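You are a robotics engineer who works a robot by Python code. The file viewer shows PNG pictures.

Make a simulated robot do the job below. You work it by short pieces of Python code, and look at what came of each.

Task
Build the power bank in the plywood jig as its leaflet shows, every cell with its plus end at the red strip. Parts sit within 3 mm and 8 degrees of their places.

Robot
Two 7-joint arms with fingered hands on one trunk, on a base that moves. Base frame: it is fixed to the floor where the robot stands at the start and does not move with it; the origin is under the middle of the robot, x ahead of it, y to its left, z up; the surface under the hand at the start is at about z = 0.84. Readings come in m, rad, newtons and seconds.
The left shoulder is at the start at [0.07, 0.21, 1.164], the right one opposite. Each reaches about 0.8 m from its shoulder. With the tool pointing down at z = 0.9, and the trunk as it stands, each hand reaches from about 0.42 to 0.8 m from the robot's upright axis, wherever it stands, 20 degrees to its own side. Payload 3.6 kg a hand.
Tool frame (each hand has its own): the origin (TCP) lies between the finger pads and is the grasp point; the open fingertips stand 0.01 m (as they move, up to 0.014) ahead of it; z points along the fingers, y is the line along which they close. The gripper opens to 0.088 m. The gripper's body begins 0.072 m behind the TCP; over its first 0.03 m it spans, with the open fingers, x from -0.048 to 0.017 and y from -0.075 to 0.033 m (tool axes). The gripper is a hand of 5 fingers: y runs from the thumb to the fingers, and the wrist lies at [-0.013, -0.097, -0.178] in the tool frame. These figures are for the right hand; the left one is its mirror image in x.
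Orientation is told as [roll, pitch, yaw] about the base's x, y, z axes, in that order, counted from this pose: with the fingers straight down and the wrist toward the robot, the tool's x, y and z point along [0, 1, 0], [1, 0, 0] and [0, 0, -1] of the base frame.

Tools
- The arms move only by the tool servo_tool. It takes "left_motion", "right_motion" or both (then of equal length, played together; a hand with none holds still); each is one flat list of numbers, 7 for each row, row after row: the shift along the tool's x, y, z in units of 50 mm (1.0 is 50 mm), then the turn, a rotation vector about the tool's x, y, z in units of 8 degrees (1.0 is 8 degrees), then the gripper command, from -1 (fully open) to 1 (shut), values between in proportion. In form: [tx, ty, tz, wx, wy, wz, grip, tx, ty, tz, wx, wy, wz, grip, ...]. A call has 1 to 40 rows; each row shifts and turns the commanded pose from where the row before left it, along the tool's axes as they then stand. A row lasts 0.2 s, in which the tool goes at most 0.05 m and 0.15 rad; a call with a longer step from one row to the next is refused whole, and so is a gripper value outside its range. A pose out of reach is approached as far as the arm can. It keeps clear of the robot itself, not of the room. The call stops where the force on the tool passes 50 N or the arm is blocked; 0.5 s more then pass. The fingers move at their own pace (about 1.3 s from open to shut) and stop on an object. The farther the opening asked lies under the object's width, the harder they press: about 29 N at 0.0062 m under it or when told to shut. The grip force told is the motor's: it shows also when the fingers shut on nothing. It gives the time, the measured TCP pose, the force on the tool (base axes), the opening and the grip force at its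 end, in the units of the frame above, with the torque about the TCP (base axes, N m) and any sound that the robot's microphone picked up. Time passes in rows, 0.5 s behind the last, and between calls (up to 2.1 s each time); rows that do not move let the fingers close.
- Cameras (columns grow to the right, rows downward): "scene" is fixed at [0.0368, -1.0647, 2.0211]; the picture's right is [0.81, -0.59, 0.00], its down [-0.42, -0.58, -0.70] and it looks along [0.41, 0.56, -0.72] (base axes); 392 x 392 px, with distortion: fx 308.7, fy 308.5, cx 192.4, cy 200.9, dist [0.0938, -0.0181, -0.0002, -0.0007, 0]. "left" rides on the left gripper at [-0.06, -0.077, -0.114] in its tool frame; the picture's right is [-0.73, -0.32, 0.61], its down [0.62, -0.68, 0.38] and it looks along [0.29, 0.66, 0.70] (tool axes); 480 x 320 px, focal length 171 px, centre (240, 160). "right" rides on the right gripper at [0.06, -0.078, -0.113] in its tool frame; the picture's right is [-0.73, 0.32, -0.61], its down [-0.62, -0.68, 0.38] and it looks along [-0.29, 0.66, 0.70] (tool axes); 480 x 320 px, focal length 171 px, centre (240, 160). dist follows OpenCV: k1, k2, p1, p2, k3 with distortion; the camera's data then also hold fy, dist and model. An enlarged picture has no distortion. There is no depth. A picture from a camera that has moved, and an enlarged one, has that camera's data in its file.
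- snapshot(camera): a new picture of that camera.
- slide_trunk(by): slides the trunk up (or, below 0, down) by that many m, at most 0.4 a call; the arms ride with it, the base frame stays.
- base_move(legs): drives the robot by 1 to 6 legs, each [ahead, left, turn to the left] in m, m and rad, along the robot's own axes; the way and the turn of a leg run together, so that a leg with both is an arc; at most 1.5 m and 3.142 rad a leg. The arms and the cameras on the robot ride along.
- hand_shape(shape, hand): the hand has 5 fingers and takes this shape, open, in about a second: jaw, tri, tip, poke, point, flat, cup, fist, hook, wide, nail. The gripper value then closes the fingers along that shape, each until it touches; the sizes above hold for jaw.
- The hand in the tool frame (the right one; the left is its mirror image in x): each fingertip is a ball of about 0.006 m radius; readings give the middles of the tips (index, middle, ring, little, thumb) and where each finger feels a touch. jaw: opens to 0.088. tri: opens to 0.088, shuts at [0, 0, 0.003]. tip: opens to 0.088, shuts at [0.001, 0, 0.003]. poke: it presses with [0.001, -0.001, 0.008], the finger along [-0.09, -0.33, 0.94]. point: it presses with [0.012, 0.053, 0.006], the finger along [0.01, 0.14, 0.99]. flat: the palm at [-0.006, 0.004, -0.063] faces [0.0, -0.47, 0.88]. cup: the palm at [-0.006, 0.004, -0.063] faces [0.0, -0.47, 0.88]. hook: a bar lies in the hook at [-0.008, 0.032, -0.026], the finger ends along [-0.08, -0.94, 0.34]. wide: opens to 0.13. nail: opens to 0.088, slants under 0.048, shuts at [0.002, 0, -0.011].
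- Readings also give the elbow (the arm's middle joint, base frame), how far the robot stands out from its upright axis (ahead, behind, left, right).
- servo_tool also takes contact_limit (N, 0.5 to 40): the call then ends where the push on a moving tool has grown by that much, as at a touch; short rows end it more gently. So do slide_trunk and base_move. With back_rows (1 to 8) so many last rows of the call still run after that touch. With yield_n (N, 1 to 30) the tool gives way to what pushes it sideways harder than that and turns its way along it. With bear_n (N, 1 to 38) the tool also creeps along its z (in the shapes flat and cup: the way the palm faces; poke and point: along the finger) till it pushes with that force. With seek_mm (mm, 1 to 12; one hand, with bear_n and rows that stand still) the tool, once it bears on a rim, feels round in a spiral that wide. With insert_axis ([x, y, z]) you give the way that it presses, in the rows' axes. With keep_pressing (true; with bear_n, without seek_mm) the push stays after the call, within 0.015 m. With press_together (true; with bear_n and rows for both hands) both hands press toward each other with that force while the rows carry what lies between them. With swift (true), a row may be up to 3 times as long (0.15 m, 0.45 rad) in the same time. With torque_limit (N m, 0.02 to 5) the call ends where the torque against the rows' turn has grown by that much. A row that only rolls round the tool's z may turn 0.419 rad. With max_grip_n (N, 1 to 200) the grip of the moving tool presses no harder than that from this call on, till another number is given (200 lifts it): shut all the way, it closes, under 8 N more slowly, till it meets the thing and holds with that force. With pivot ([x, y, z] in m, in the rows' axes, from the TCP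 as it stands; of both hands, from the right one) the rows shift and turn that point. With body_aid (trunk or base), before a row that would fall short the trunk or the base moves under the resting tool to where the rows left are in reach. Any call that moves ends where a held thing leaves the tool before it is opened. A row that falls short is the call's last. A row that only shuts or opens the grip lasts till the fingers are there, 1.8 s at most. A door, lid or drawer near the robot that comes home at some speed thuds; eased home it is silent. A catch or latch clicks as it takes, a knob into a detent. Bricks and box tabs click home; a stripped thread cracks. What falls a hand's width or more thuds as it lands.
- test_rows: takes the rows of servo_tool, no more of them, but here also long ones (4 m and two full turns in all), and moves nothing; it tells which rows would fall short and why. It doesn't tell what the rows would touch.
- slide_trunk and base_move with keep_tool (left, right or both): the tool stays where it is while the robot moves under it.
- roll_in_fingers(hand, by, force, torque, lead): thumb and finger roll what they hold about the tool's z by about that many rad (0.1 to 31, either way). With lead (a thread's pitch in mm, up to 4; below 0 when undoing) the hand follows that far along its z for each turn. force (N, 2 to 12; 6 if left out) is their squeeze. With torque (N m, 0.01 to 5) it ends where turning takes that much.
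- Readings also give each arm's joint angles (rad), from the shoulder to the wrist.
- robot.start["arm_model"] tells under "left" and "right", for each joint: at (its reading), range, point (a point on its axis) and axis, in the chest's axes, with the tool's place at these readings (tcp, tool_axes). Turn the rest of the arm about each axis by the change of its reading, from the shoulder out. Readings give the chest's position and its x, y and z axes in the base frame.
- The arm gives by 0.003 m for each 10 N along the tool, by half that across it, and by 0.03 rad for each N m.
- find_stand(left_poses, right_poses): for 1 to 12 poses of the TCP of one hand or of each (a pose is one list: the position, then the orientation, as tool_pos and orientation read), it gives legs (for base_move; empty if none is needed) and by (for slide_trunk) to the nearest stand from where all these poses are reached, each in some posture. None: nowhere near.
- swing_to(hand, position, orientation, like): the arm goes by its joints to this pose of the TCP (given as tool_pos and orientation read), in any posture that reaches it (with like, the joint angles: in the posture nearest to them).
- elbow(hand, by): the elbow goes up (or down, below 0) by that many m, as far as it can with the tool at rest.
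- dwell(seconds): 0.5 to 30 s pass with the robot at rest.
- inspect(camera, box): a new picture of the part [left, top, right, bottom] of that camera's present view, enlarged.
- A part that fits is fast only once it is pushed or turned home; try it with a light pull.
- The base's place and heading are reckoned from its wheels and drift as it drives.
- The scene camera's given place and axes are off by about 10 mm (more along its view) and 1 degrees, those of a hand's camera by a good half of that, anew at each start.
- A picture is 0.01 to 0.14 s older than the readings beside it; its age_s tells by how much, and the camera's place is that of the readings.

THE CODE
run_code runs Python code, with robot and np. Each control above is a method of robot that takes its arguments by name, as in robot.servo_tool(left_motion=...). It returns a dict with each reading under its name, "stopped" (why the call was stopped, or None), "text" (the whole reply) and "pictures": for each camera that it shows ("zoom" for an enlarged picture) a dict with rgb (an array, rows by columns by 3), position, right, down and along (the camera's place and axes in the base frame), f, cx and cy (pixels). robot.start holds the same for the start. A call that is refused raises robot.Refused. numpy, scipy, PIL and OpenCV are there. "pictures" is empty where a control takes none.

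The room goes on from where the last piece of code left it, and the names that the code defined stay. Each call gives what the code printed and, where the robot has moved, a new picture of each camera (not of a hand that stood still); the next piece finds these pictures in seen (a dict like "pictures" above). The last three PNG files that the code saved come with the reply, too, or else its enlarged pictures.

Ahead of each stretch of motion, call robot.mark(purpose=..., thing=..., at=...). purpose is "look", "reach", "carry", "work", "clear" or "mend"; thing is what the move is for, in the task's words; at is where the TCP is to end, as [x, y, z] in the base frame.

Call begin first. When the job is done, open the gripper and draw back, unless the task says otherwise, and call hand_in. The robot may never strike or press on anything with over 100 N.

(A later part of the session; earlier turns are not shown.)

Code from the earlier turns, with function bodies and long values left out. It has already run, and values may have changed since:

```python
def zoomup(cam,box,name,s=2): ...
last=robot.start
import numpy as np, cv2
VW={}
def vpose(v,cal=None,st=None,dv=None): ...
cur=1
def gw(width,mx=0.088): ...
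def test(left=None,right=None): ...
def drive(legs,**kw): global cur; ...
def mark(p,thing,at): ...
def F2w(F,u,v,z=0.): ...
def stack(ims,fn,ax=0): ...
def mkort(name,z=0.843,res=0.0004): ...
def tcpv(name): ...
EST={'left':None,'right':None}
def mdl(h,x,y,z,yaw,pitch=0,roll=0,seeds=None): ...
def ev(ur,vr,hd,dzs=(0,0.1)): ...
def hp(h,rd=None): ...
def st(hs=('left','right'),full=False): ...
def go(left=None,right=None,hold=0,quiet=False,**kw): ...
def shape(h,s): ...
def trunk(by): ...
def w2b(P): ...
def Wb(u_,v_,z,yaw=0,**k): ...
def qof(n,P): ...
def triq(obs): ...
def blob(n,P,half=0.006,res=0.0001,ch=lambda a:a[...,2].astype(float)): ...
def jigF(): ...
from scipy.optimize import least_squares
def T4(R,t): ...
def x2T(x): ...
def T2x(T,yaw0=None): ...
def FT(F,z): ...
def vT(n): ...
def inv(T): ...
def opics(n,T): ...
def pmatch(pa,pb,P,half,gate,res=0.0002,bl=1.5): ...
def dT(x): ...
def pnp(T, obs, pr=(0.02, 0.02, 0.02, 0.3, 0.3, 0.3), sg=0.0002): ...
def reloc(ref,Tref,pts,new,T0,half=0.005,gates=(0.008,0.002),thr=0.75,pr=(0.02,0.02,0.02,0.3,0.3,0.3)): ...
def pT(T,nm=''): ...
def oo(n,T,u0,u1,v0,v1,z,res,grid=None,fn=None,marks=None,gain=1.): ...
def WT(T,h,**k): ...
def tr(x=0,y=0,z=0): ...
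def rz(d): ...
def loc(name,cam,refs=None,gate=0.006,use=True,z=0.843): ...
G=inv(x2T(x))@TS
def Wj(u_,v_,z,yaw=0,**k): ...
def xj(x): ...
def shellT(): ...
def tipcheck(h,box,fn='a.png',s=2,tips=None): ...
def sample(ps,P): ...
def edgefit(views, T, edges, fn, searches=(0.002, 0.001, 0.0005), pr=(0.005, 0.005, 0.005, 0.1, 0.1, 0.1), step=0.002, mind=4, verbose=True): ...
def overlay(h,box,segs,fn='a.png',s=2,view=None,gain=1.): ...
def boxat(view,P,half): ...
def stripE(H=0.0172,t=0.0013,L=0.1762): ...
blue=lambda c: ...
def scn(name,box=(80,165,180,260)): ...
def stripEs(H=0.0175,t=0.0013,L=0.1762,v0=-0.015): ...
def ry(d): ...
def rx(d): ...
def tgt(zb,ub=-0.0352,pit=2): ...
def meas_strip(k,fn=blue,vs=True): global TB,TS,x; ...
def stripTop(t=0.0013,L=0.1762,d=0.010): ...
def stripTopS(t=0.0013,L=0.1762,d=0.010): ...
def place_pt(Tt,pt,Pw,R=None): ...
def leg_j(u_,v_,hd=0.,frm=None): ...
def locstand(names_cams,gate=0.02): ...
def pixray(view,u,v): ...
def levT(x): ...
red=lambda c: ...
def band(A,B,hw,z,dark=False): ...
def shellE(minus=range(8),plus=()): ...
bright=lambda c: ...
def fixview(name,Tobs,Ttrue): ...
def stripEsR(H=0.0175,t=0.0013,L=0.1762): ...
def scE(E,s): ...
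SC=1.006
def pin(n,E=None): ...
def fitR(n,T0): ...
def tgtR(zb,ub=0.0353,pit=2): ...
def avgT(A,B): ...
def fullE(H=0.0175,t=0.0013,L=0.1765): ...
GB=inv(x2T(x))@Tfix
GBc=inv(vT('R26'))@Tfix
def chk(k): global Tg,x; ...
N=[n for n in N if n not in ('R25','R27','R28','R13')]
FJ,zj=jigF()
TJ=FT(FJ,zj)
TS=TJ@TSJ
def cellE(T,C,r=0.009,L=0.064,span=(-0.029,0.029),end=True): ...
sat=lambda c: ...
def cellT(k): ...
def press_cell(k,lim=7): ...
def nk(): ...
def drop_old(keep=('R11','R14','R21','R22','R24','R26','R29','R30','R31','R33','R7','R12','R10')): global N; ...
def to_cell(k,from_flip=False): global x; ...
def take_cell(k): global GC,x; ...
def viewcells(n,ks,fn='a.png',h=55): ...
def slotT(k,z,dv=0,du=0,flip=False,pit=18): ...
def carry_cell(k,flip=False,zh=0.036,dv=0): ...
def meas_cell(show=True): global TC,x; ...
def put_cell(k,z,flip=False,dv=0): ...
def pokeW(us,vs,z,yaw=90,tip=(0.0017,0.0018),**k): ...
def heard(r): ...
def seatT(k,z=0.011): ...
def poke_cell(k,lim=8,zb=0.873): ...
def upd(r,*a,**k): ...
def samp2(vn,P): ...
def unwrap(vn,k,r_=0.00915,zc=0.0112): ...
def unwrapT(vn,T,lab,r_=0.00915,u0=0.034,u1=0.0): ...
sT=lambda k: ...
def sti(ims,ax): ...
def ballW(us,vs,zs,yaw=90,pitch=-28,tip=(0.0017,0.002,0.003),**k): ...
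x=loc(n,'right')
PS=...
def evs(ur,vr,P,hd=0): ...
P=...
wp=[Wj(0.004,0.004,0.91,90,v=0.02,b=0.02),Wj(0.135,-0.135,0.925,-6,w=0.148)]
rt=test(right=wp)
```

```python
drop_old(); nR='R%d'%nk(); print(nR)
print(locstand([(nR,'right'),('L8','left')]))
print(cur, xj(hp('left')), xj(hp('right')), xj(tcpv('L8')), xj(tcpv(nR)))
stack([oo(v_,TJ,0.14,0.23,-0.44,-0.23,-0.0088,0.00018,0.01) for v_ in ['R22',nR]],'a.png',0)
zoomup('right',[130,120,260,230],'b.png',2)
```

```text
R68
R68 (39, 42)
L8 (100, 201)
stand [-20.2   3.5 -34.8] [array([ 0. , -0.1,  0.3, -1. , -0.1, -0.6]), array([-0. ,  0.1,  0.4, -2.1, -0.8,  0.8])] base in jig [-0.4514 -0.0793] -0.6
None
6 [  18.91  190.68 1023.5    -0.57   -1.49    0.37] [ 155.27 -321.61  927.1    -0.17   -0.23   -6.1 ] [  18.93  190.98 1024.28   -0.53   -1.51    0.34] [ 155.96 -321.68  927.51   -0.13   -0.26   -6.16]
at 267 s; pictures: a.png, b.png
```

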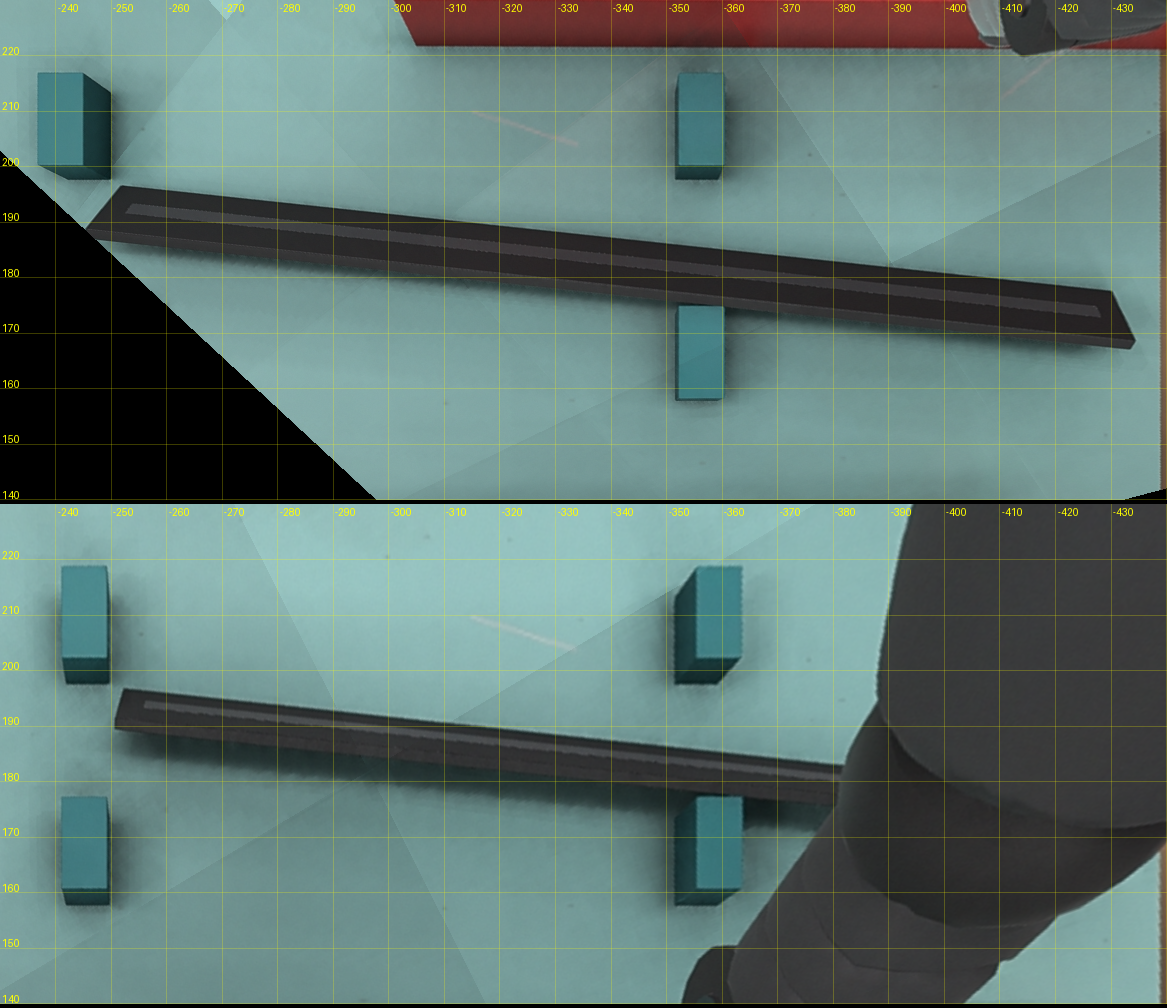

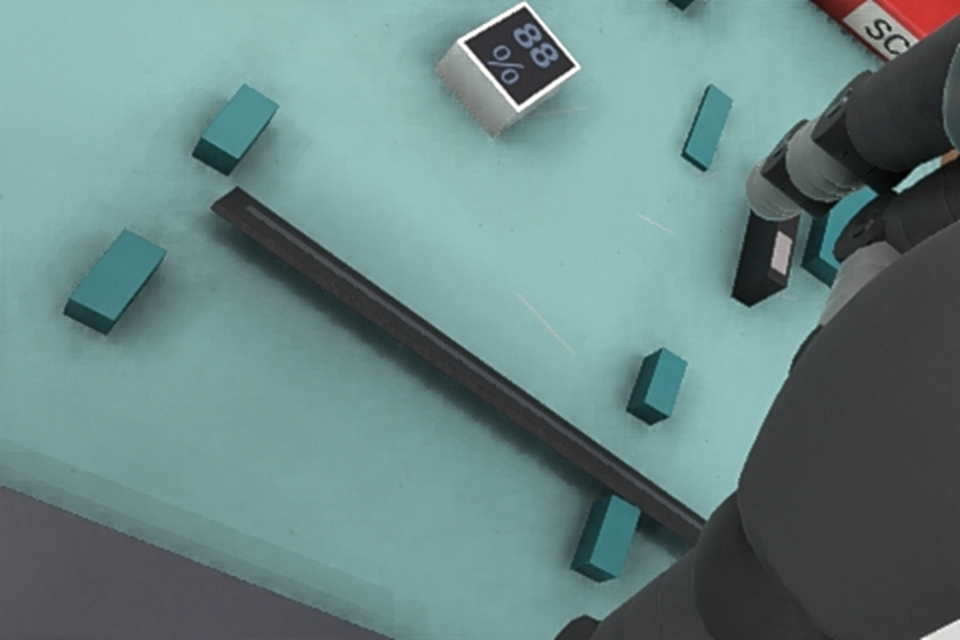

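```python
def tri2(obs,T=None):
    T=TJ if T is None else T
    A=np.zeros((3,3)); b=np.zeros(3); L=[]
    for vn,u_,v_,z in obs:
        C=(inv(T)@np.r_[vpose(VW[vn])[1],1])[:3]; d=np.array([u_,v_,z])*1e-3-C; d/=np.linalg.norm(d)
        M_=np.eye(3)-np.outer(d,d); A+=M_; b+=M_@C; L.append((C,M_))
    X=np.linalg.solve(A,b); return np.round(X*1e3,1),np.round([np.linalg.norm(M_@(X-C))*1e3 for C,M_ in L],2)
for v_ in ['R22',nR]: print(v_,np.round((inv(TJ)@np.r_[vpose(VW[v_])[1],1])[:3]*1e3))
z0=-8.8
print('far left',tri2([('R22',196.5,-251.7,z0),(nR,196.5,-252.3,z0)]))
print('near left',tri2([('R22',188.6,-245.5,z0),(nR,189.6,-250.6,z0)]))
print('rest top',tri2([('R22',174.8,-352,z0),(nR,177.2,-355.5,z0)]), tri2([('R22',216.8,-236.8,z0),(nR,218.8,-241,z0)]))
ims=[oo(v_,TJ,0.178,0.202,-0.275,-0.24,-0.0088,0.00005,0.005,gain=2.2) for v_ in ['R22',nR]]
stack(ims,'a.png',1)
```

```text
R22 [ 150. -340.  155.]
R68 [  88. -260.  193.]
far left (array([ 196.1, -252.3,   -7.9]), array([0.12, 0.12]))
near left (array([ 186. , -250.7,   -0.5]), array([0.64, 0.64]))
rest top (array([ 173.4, -351.4,   -0.2]), array([0.06, 0.06])) (array([ 213.6, -241.8,   -0.9]), array([0.04, 0.04]))
at 267 s; pictures: a.png
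```

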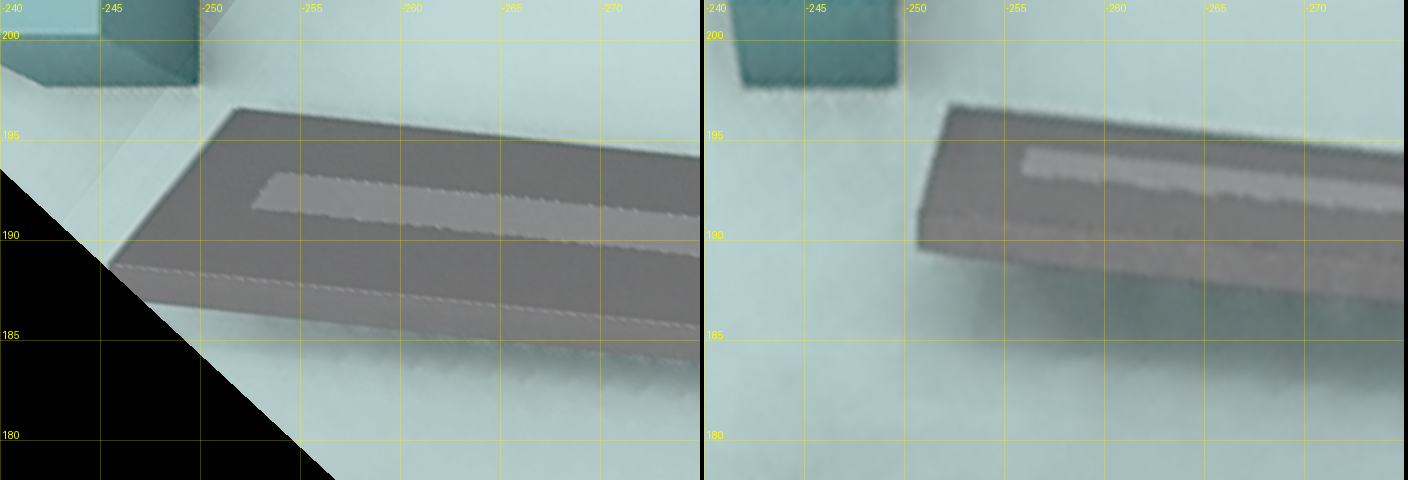

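```python
print('near left',tri2([('R22',188.7,-245.4,z0),(nR,191.3,-250.7,z0)]))
pT(GB,'GB'); pT(GBc,'GBc'); pT(G,'G')
def dark(im): return -np.asarray(im,float).mean(-1)
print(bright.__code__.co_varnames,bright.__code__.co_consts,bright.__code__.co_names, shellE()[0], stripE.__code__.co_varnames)
Tl_=x2T(tcpv('L8')); pT(inv(TJ)@Tl_,'left tcp')
zoomup('left',[120,110,360,270],'a.png',3)
print(last['left_fingertips'],last['left_touch'])
```

```text
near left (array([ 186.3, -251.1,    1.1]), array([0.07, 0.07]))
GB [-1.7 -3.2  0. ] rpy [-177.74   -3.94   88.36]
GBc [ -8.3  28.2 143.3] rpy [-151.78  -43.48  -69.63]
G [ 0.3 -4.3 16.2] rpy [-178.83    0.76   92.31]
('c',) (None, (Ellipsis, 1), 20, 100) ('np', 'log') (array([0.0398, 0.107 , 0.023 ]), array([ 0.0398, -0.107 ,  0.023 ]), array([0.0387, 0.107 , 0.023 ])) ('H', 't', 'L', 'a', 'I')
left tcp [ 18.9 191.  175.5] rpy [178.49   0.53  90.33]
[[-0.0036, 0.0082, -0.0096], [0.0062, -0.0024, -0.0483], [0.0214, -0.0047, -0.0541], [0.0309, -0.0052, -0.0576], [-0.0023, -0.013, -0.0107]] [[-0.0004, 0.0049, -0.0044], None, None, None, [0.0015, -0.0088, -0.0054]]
at 267 s; pictures: a.png
```

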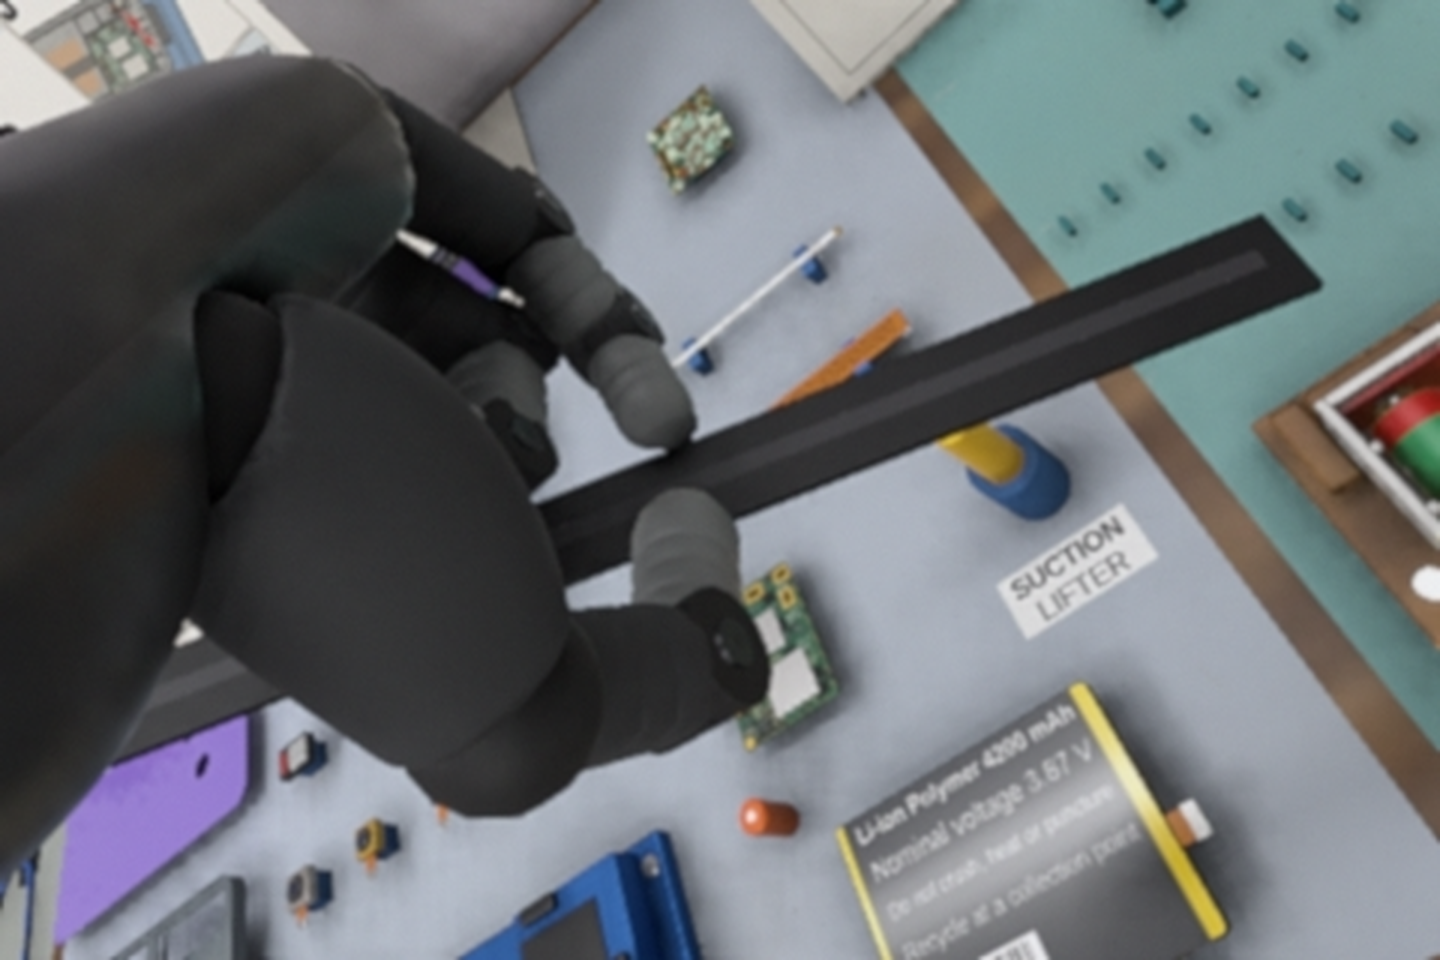

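```python
BL,BW,BT=0.1778,0.0137,0.0016
print(pixray('L8',240,160))
def barE(T,C,spans=((-0.087,0.087),),ends=(1,-1)):
    # bar frame: x across, y along, z up, origin at the middle; silhouette edges as seen from C
    c=(inv(T)@np.r_[C,1])[:3]; E=[]
    for s in (1,-1):
        z=-BT/2 if s*c[0]>BW/2 else BT/2
        for a,b in spans: E.append((np.array([s*BW/2,a,z]),np.array([s*BW/2,b,z]),np.array([s*(BW/2-0.001),a,z])))
    for s in ends:
        z=-BT/2 if s*c[1]>BL/2 else BT/2
        E.append((np.array([-0.005,s*BL/2,z]),np.array([0.005,s*BL/2,z]),np.array([-0.005,s*(BL/2-0.001),z])))
    return E
def linefit(obs,T0,prior,pts=()):
    # obs: (view,px,py,edge index spec (p0,p1)) -> distance ray-line ; prior sigmas
    R_=[(pixray(v_,a,b),p0,p1) for v_,a,b,p0,p1 in obs]
    def f(p):
        T=T0@dT(p); res=[]
        for (C,d),p0,p1 in R_:
            a=(T@np.r_[p0,1])[:3]; e=T[:3,:3]@(np.array(p1)-np.array(p0)); nn=np.cross(d,e); nn/=np.linalg.norm(nn)
            res.append((a-C)@nn/0.0002)
        return np.r_[res,p/np.array(prior)]
    s=least_squares(f,np.zeros(6)); print('res',np.round(s.fun,1)); return T0@dT(s.x)
pT(dT(np.array([0.001,0,0,0,0,0.1])),'dT')
zp=lambda X,Y,box=(120,110),k=6: (box[0]+X/k,box[1]+Y/k)
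far=((BW/2,0,BT/2),(BW/2,1,BT/2)); near=((-BW/2,0,-BT/2),(-BW/2,1,-BT/2)); endR=((0,-BL/2,BT/2),(1,-BL/2,BT/2))
obs=[('L8',)+zp(*q)+far for q in [(1263,213),(900,358),(540,503),(180,648)]]+[('L8',)+zp(*q)+near for q in [(1321,288),(940,440),(565,585),(110,765)]]+[('L8',)+zp(*q)+endR for q in [(1263,213),(1323,283)]]
Rb=np.array([[0,1,0],[1,0,0],[0,0,-1.]]); G0_=np.eye(4); G0_[:3,:3]=Rb; G0_[:3,3]=[0,-0.002,-0.0052]
Tb=linefit(obs,Tl_@G0_@rx(14),(0.0008,0.004,0.0008,0.3,0.1,0.2))
pT(inv(TJ)@Tb,'bar in jig'); GL=inv(Tl_)@Tb; pT(GL,'GL')
```

```text
(array([0.213 , 0.1151, 1.1344]), array([ 0.6053,  0.4036, -0.6861]))
dT [1. 0. 0.] rpy [0.   0.   5.73]
res [ 0.9  0.1  0.1  0.1 -1.   0.5 -0.7  0.3 -0.9  0.8 -0.7  0.4 -0.7  0.3  0.8 -0.5]
bar in jig [ 16.3 192.8 180.5] rpy [19.15  4.41 -4.05]
GL [ 1.8 -2.5 -5.1] rpy [-160.44   -5.96   94.35]
at 267 s; pictures: none, as the robot has not moved
```

```python
ims=[oo(v_,TS,-0.042,0.042,-0.082,-0.058,0.023,0.0001,0.005,gain=1.2) for v_ in ['R30','R58','R67']]+[oo(v_,TS,-0.042,0.042,0.094,0.118,0.023,0.0001,0.005,gain=1.2) for v_ in ['R30','R48','L8']]
stack(ims,'a.png',1)
def barT(us,z,vs=0.0195): return TS@tr(us,vs,z)
wl=[WT(barT(0.0162,0.075)@inv(GL),'left',b=0.03),WT(barT(0.0162,0.036)@inv(GL),'left',v=0.015)]
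print(xj(wl[-1]['x'])); rt=test(left=wl); print(mdl('left',0.467,0.10,0.88,4,-4,-19))
```

```text
[ 19.35  16.53 879.62 -19.98  -3.78   6.1 ]
rows 10 every row is in reach
left fingertips at the last pose, as now bent (base frame): [[0.334, 0.038, 0.891], [0.315, 0.055, 0.922], [0.309, 0.069, 0.923], [0.304, 0.079, 0.923], [0.314, 0.032, 0.89]]
(array([ 1.3387,  0.8998, -1.7865,  2.2129,  0.4211, -1.0643,  1.8338]), np.float64(0.3004056788644429))
at 267 s; pictures: scene, a.png
```

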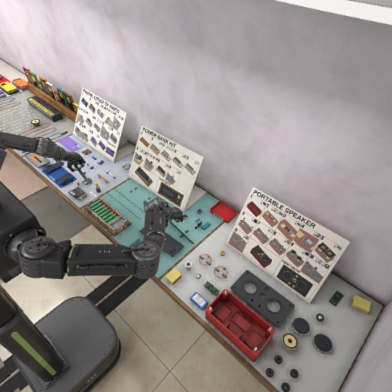

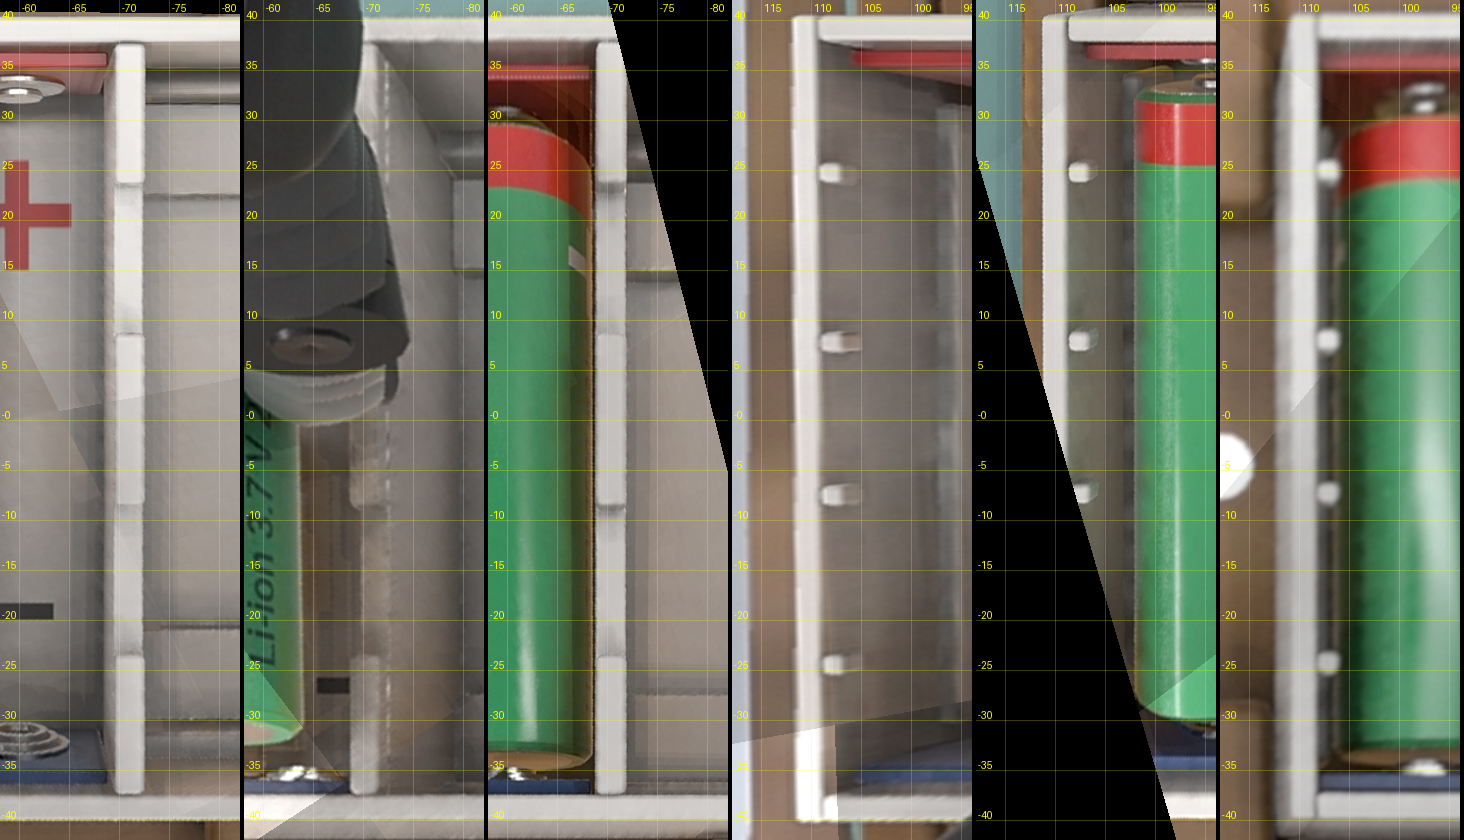

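```python
EST['left']=tcpv('L8'); EST['right']=tcpv(nR)
def barT(us,z,vs=0.0188): return TS@tr(us,vs,z)
def tipW(u_,v_,zw,yaw,tip,**k):
    w=Wj(u_,v_,zw,yaw,**k); R=x2T(w['x'])[:3,:3]; w['x'][:3]=w['x'][:3]-R@np.array(tip); return w
TH=(0.003,-0.021,-0.011)
wl=[WT(barT(0.0162,0.085,0.05)@inv(GL),'left',b=0.04),WT(barT(0.0162,0.034)@inv(GL),'left',v=0.015)]
wr=[tipW(0.160,-0.333,0.895,-6,TH,g=gw(0.026),v=0.012),tipW(0.1715,-0.340,0.864,-6,TH,v=0.01)]
rt=test(left=wl,right=wr)
mark('carry','hold-down bar',(barT(0.0162,0.0211)@inv(GL))[:3,3])
r=go(left=wl,right=wr,hold=1)
print(r['right_fingertips'],r['left_fingertips'])
drop_old(); nR='R%d'%nk(); x=loc(nR,'right'); xl=loc('L9','left'); print(xj(x),xj(xl))
zoomup('left',[120,100,420,300],'a.png',3); zoomup('right',[150,110,300,250],'b.png',2)
```

```text
rows 10 every row is in reach
left fingertips at the last pose, as now bent (base frame): [[0.334, 0.037, 0.888], [0.316, 0.054, 0.919], [0.309, 0.068, 0.92], [0.304, 0.078, 0.92], [0.314, 0.031, 0.887]]
right fingertips at the last pose, as now bent (base frame): [[0.623, -0.278, 0.852], [0.572, -0.291, 0.893], [0.57, -0.305, 0.899], [0.57, -0.315, 0.904], [0.524, -0.289, 0.852]]
stopped: None | t 270.7 ['left_touch: [[0.0, 0.005, -0.0048], -, -, -, [0.0006, -0.009, -0.0048]]', "left joints allow a turn about the tool's z of: [6.109, -1.396]", "right joints allow a turn about the tool's z of: [1.396, -0.349]"]
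  left [0.3141 0.0219 0.8771] [-19.88  -3.95  16.57] F [-0.6, -0.5, -0.1] T [0.02, 0.02, 0.01] w 0.0074 gf 4.8 mrg 0.42 
  right [ 0.5487 -0.303   0.8545] [-0.29 -0.23  4.37] F [-0.6, -0.2, -0.2] T [0.01, -0.01, -0.01] w 0.026 gf 0.0 mrg 0.59 
  err mm/deg left [-0.62  3.67 -0.52  0.1  -0.18 -0.  ]
  err mm/deg right [-1.54  2.32  1.5  -0.29 -0.23 -0.1 ]
[[0.002, 0.0182, -0.0101], [-0.0068, -0.0024, -0.04], [-0.0204, -0.0061, -0.0466], [-0.0312, -0.007, -0.0513], [0.0006, -0.0199, -0.0122]] [[-0.0036, 0.0082, -0.0096], [0.0062, -0.0024, -0.0483], [0.0214, -0.0047, -0.0541], [0.0309, -0.0052, -0.0576], [-0.0023, -0.013, -0.0107]]
Traceback (most recent call last):
  File "code148", line 12, in <module>
    drop_old(); nR='R%d'%nk(); x=loc(nR,'right'); xl=loc('L9','left'); print(xj(x),xj(xl))
                                 ~~~^^^^^^^^^^^^
  File "code49", line 3, in loc
    cap(name,cam,f=False); mkort(name,z)
                           ~~~~~^^^^^^^^
ValueError: operands could not be broadcast together with shapes (311,311) (3,)
at 271 s; pictures: scene, right, left, 2484_zoom.png, 2485_zoom.png, 2486_zoom.png
```

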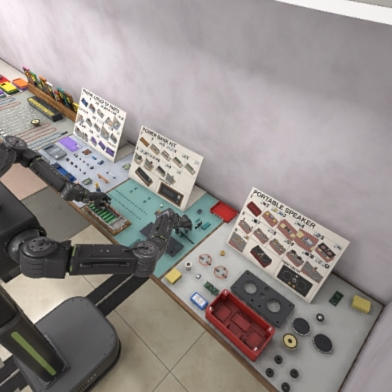

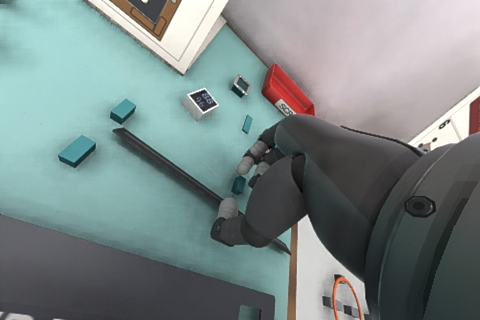

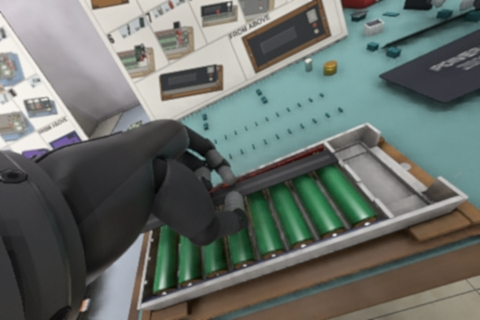

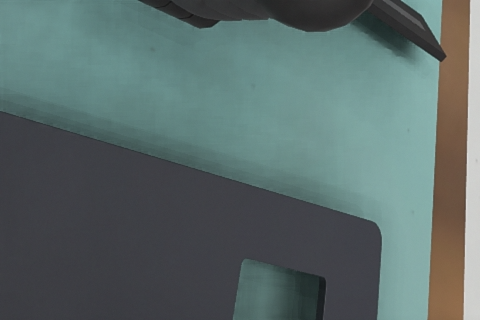

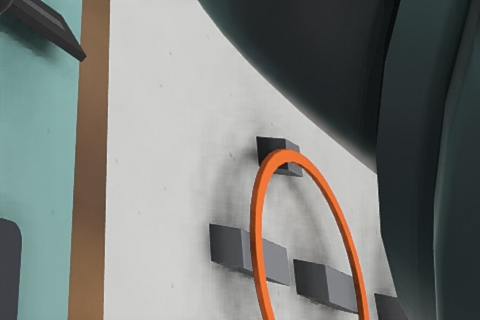

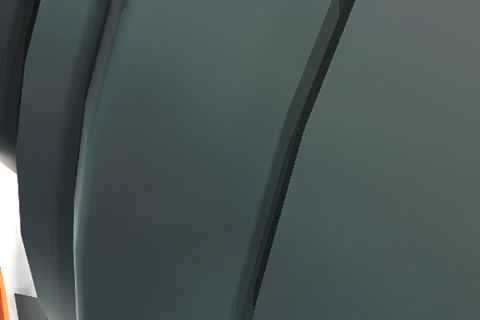

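```python
import dis
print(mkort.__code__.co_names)
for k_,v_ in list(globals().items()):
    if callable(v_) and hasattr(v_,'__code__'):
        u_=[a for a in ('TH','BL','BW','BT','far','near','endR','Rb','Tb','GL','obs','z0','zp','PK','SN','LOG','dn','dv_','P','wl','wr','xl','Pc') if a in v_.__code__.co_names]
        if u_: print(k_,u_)
dis.dis(mkort)
```

```text
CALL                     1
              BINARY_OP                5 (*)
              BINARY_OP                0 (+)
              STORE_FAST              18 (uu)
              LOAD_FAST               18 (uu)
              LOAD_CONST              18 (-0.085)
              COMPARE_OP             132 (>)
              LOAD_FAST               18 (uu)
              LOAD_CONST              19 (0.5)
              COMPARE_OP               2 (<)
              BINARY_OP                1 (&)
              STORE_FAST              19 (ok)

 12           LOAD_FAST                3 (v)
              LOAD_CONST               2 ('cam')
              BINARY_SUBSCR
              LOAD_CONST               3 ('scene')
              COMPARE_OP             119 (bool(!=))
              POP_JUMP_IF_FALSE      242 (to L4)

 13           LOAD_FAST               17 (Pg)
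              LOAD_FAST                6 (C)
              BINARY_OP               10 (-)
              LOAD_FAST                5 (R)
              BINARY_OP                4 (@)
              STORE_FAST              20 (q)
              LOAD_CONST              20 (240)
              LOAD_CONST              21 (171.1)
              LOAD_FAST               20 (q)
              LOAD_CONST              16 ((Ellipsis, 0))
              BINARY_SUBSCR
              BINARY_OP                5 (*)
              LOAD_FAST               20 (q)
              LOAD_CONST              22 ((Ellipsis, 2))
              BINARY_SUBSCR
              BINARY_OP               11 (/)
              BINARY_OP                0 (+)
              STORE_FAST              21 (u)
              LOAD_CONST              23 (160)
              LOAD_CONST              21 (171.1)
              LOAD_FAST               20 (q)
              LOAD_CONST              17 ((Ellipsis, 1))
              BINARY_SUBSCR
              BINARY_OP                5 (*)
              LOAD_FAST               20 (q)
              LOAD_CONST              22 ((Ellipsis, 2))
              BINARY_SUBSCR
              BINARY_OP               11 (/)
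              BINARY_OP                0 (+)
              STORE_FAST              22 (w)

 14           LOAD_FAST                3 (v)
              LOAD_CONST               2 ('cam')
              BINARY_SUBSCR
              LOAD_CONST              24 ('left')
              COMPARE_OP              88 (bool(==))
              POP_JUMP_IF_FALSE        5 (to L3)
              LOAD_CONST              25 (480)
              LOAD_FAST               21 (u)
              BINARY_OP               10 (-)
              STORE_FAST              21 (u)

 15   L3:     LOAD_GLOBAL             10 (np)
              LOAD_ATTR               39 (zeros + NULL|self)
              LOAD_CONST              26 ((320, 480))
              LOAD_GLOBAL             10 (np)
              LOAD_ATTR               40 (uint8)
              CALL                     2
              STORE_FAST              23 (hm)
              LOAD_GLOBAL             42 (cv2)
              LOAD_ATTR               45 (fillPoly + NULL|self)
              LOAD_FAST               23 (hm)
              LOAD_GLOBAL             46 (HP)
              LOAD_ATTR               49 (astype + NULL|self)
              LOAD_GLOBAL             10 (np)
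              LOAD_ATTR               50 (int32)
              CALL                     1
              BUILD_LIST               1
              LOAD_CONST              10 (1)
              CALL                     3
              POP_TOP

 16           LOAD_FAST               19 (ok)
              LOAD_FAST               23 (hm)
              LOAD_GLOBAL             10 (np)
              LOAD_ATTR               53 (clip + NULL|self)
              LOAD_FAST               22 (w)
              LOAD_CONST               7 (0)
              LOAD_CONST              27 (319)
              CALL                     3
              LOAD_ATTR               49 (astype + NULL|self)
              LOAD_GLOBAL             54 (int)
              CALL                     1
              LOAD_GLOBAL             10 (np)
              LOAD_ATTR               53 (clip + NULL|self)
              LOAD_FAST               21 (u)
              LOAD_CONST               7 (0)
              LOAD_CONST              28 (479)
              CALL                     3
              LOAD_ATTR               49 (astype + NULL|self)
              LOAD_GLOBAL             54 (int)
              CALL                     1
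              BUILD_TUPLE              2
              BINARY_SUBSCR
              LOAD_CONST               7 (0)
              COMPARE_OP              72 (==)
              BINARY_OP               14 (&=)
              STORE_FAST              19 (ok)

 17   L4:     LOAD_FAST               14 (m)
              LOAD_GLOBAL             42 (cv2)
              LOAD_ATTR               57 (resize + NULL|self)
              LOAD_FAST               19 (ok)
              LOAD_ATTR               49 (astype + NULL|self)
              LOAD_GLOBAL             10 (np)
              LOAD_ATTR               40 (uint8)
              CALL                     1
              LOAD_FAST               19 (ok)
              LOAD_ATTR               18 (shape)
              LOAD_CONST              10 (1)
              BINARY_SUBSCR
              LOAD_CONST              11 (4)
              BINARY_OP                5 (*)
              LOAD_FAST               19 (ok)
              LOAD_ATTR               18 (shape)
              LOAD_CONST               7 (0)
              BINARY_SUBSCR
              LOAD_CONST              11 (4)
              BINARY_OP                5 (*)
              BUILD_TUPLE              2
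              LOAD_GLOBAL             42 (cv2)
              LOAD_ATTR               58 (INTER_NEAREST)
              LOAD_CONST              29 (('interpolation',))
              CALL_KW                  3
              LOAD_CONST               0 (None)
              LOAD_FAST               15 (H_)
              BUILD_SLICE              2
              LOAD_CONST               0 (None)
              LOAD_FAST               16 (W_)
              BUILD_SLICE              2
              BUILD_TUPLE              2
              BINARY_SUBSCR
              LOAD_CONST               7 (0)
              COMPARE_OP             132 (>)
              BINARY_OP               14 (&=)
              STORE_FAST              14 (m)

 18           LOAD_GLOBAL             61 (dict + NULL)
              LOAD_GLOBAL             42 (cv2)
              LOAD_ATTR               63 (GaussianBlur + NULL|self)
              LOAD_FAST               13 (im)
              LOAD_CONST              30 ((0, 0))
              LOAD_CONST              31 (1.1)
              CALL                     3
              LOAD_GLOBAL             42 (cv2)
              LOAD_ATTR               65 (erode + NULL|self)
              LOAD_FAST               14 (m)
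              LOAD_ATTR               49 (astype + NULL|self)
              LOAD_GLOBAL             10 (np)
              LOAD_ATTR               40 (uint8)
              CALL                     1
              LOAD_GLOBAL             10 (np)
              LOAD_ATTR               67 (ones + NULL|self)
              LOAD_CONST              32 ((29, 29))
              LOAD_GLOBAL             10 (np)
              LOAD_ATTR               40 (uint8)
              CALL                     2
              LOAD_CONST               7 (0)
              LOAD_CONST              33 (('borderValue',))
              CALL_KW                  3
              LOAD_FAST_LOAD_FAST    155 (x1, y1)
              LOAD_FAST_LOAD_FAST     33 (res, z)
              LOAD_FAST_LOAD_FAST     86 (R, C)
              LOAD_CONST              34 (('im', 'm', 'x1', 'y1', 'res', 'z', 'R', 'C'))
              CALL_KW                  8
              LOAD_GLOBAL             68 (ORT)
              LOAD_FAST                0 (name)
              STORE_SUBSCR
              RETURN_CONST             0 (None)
at 271 s; pictures: none, as the robot has not moved
```

```python
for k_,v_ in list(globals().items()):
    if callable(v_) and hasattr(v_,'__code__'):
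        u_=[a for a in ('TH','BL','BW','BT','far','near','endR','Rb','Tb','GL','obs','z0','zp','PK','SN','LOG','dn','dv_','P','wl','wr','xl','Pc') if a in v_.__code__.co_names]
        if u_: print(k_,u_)
ins=list(dis.get_instructions(mkort))
i0=[i for i,a in enumerate(ins) if a.argval=='TH']
print(' '.join(str(a.argrepr or a.opname) for a in ins[i0[0]-12:i0[-1]+22]))
print(FJ,np.degrees(FJ[2]))
```

```text
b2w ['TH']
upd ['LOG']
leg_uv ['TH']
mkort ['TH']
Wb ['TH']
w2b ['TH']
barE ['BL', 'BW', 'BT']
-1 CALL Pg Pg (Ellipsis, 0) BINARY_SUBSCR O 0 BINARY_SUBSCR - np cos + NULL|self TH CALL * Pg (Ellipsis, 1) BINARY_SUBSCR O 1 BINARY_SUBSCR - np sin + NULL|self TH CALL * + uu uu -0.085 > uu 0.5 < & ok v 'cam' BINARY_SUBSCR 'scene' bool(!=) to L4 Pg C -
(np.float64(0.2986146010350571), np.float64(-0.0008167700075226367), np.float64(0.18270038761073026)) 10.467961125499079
at 271 s; pictures: none, as the robot has not moved
```

```python
TH=float(FJ[2]); THB=(0.001,-0.0202,-0.0118)
print(nR,nR in VW,nR in N)
x=loc(nR,'right'); xl=loc('L9','left'); print(xj(x),xj(xl))
zoomup('left',[120,100,420,300],'a.png',3); zoomup('right',[150,110,300,250],'b.png',2)
```

```text
R69 True False
R69 tracks (34, 60) dv [ 0.56 -0.22  0.13  0.63 -0.83 -0.17]
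  view-cmd mm/deg [-1.07  1.07  0.52 -0.15 -0.38 -0.22]  view-read [ 0.47 -1.26 -0.98  0.14 -0.15 -0.12]
L9 tracks (56, 94) dv [-0.29 -0.25 -0.35  1.04  0.42 -0.65]
  view-cmd mm/deg [-0.72  3.71  0.58  0.08 -0.26 -0.04]  view-read [-0.1   0.04  1.09 -0.02 -0.08 -0.04]
[ 191.21 -343.94  853.52   -0.15   -0.38   -6.22] [ 19.31  19.61 878.19 -19.9   -4.04   6.06]
at 271 s; pictures: a.png, b.png
```

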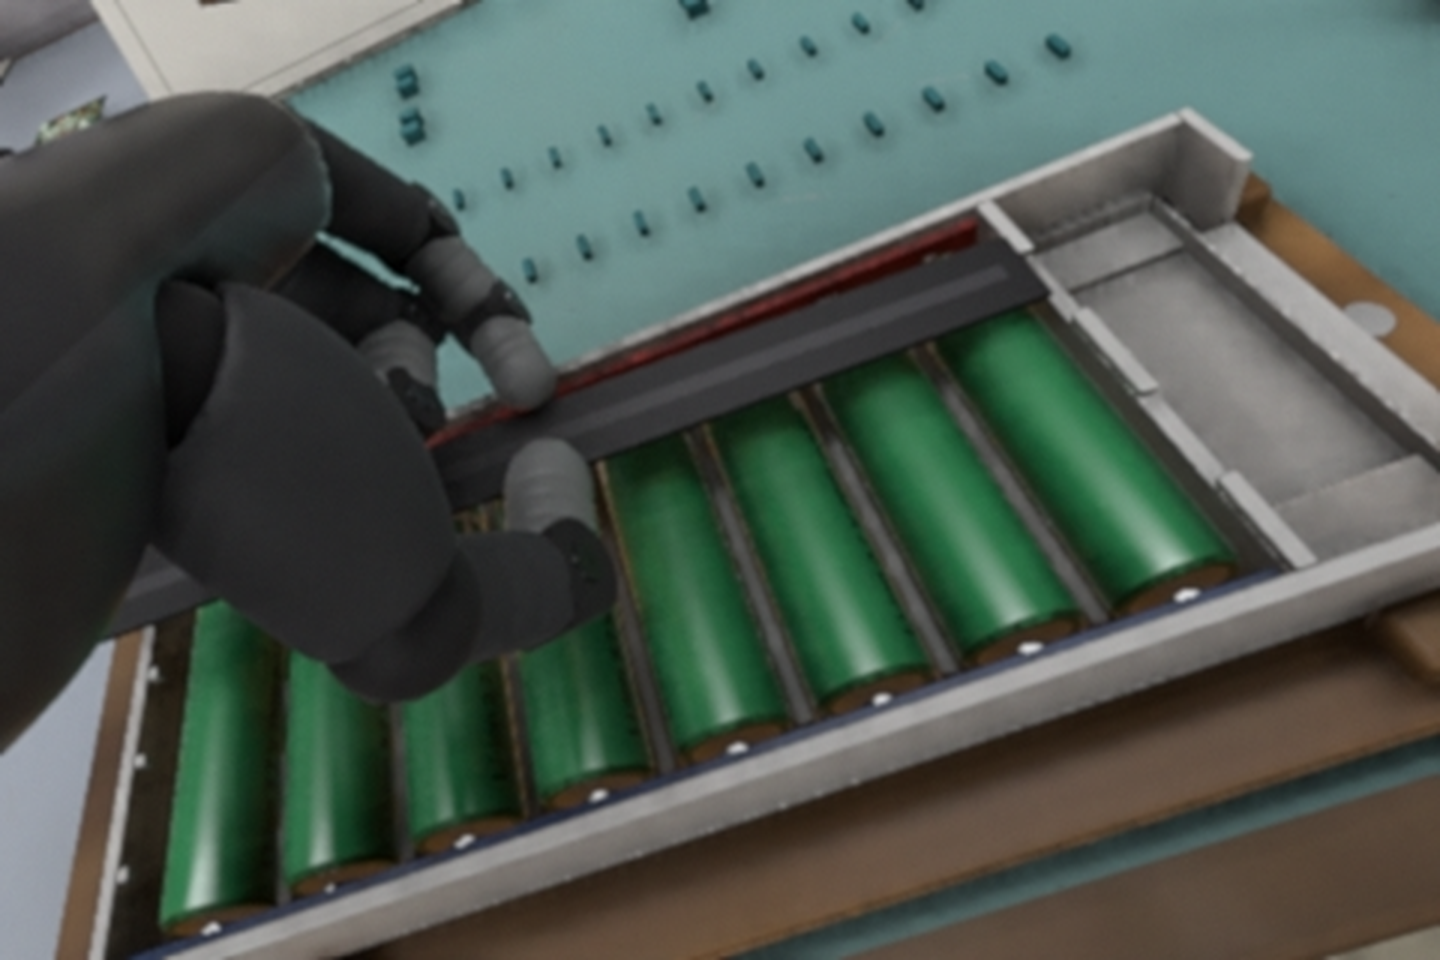

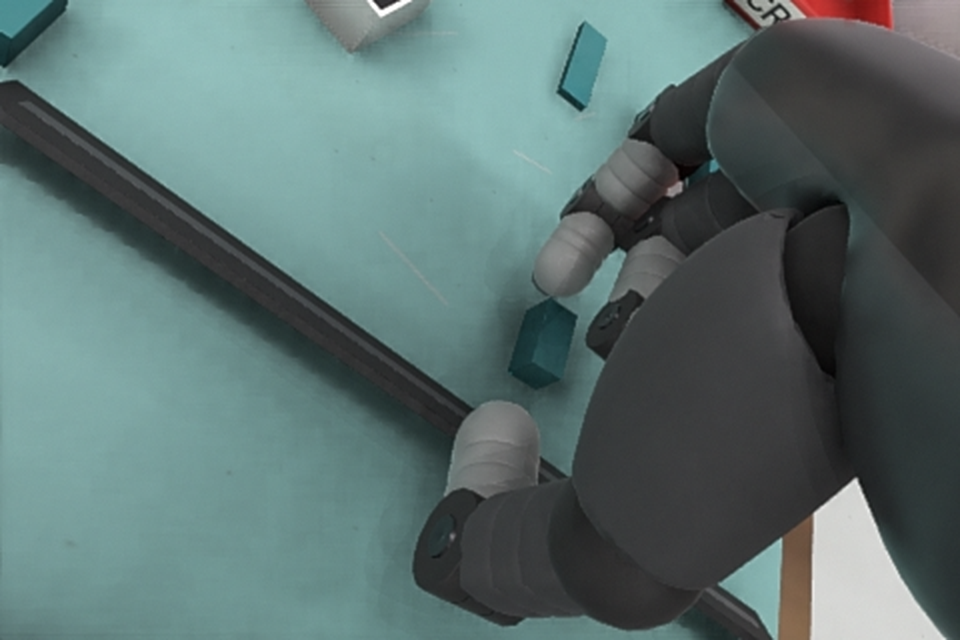

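```python
xl=pin('L9'); print(xj(xl)); Tl_=x2T(xl)
Tb=Tl_@GL; pT(inv(TS)@Tb,'bar by grip')
C=vpose(VW['L9'])[1]
scn('S20')
print([k_ for k_ in VW if k_.startswith('S')])
overlay('left',boxat('L9',Tb[:3,3]+TS[:3,1]*-0.01,125),[(Tb,barE(Tb,C)),(TS,scE(shellE(),SC))],'a.png',view='L9',s=3,gain=1.5)
Cs=vpose(VW['S20'])[1]
overlay('scene',boxat('S20',Tb[:3,3],30),[(Tb,barE(Tb,Cs)),(TS,scE(shellE(),SC))],'b.png',view='S20',s=3,gain=1.5)
```

```text
pin L9 [0.7 0.3 0.1] rpy [-0.13 -0.24 -0.09]
[ 18.75  19.27 878.02 -19.75  -3.82   6.14]
bar by grip [15.6 22.2 34.4] rpy [ 0.23 -0.01  0.06]
['S1', 'S2', 'S3', 'S_', 'S20']
at 271 s; pictures: a.png, b.png
```

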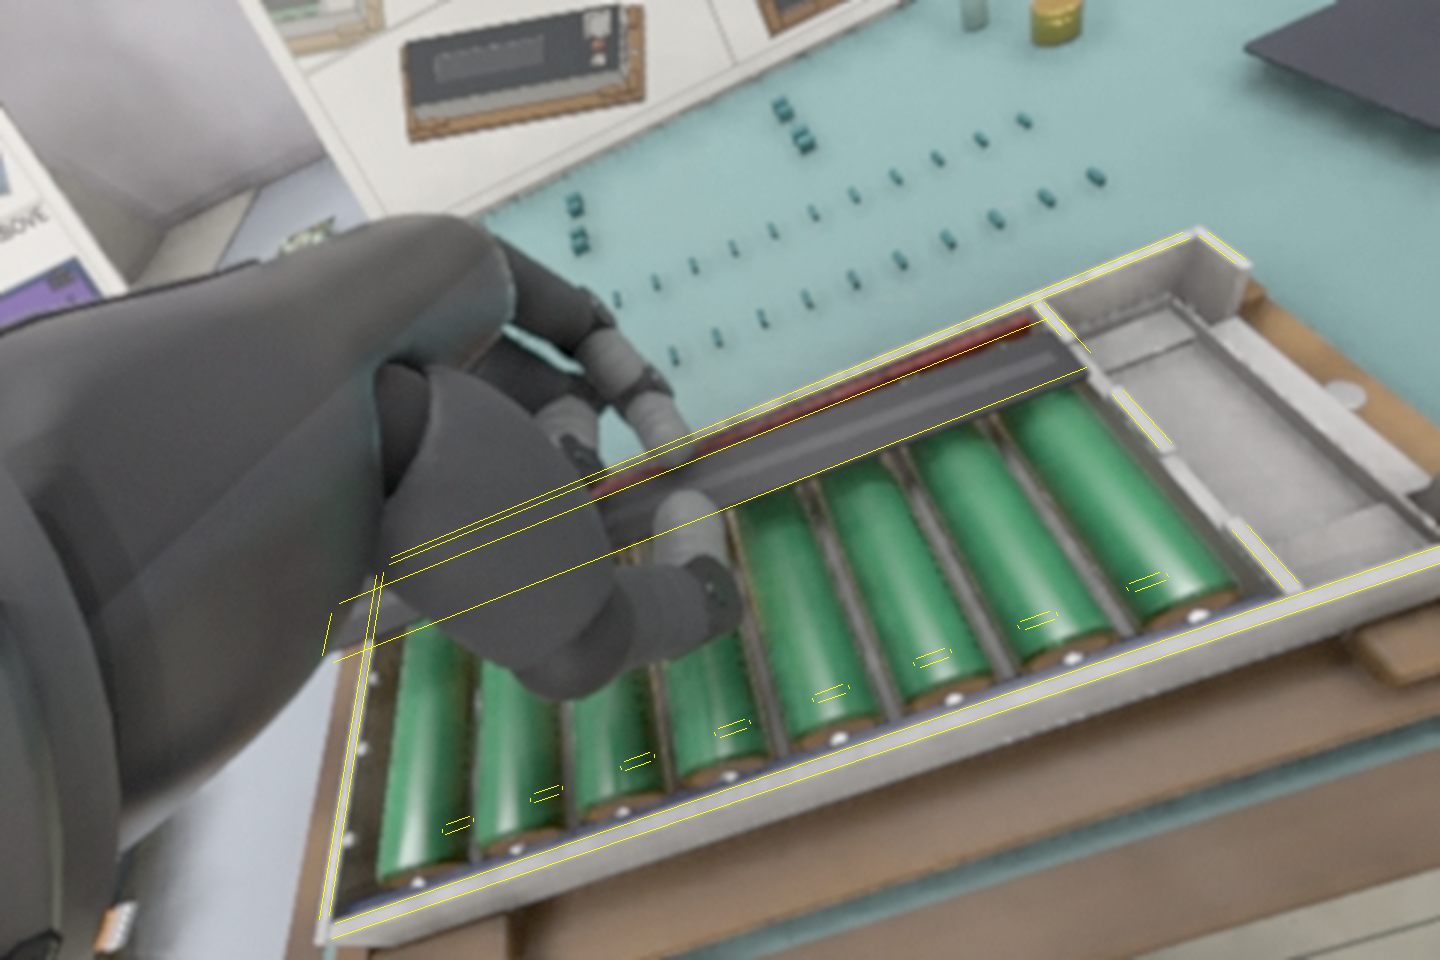

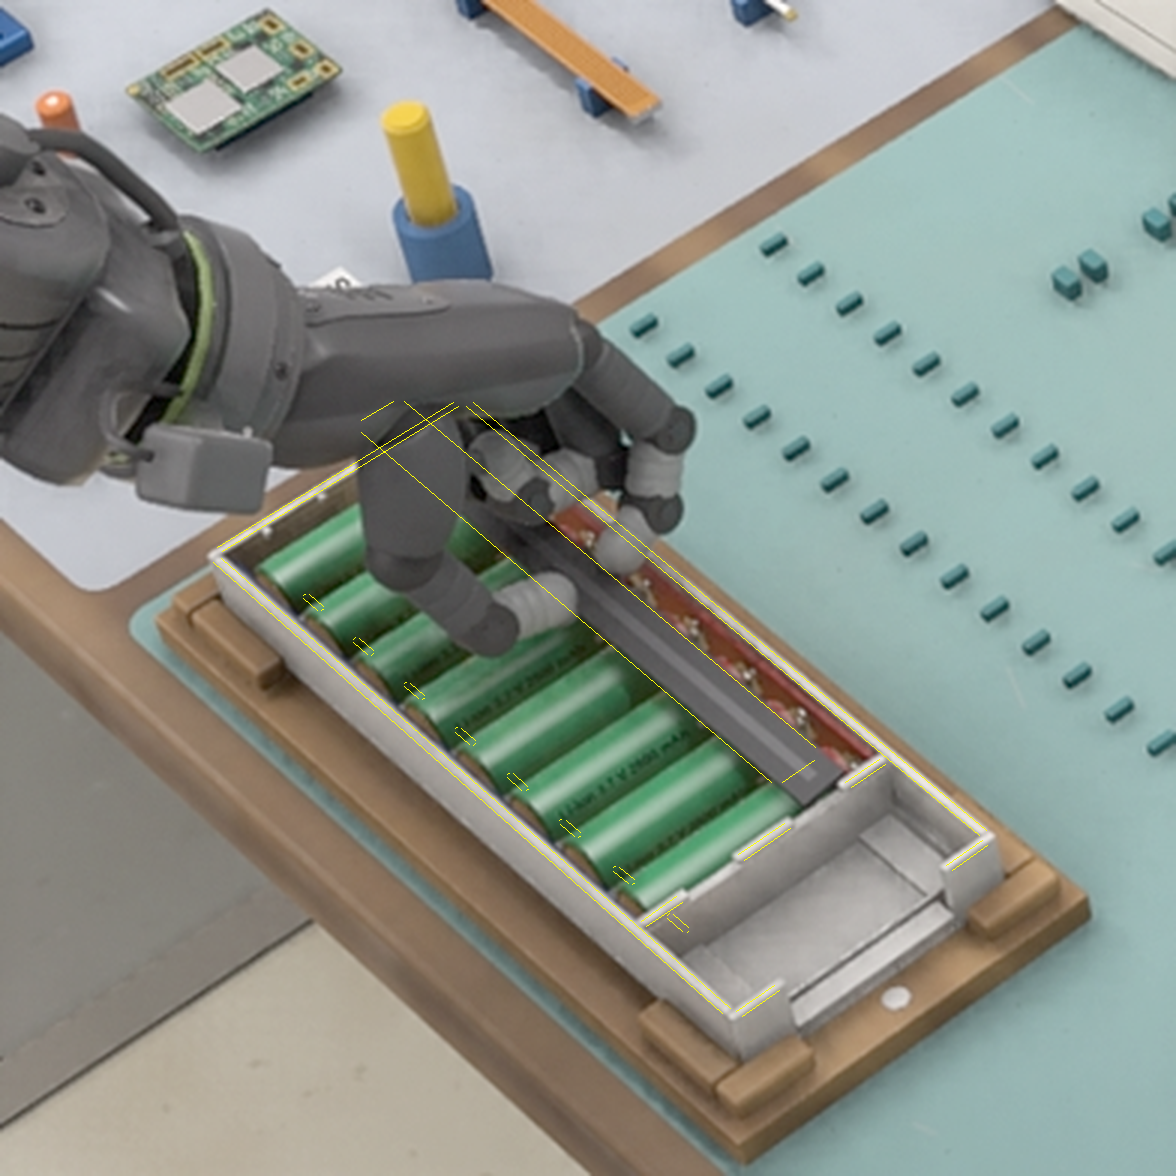

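```python
pin('S20') if False else None
T_=edgefit('S20',TS,scE(shellE(minus=range(0)),SC),bright,searches=(0.003,0.0015,0.001),step=0.004,verbose=False,pr=(0.003,0.003,0.001,0.003,0.003,0.01)); pT(inv(TS)@T_,'scene shell'); fixview('S20',T_,TS)
for v_ in ['L9','S20']: print(v_,np.round((inv(TS)@np.r_[vpose(VW[v_])[1],1])[:3]*1e3))
ims=[oo(v_,TS,-0.005,0.042,-0.085,-0.045,0.023,0.00008,0.005,gain=1.6) for v_ in ['L9','S20']]+[oo('L9',TS,-0.005,0.042,0.095,0.135,0.023,0.00008,0.005,gain=1.6)]
stack(ims,'a.png',1)
```

```text
scene shell [ 1.4  1.9 -1.6] rpy [-0.12  0.09 -0.14]
L9 [-67. -11. 151.]
S20 [ -463. -1004.  1171.]
at 271 s; pictures: a.png
```

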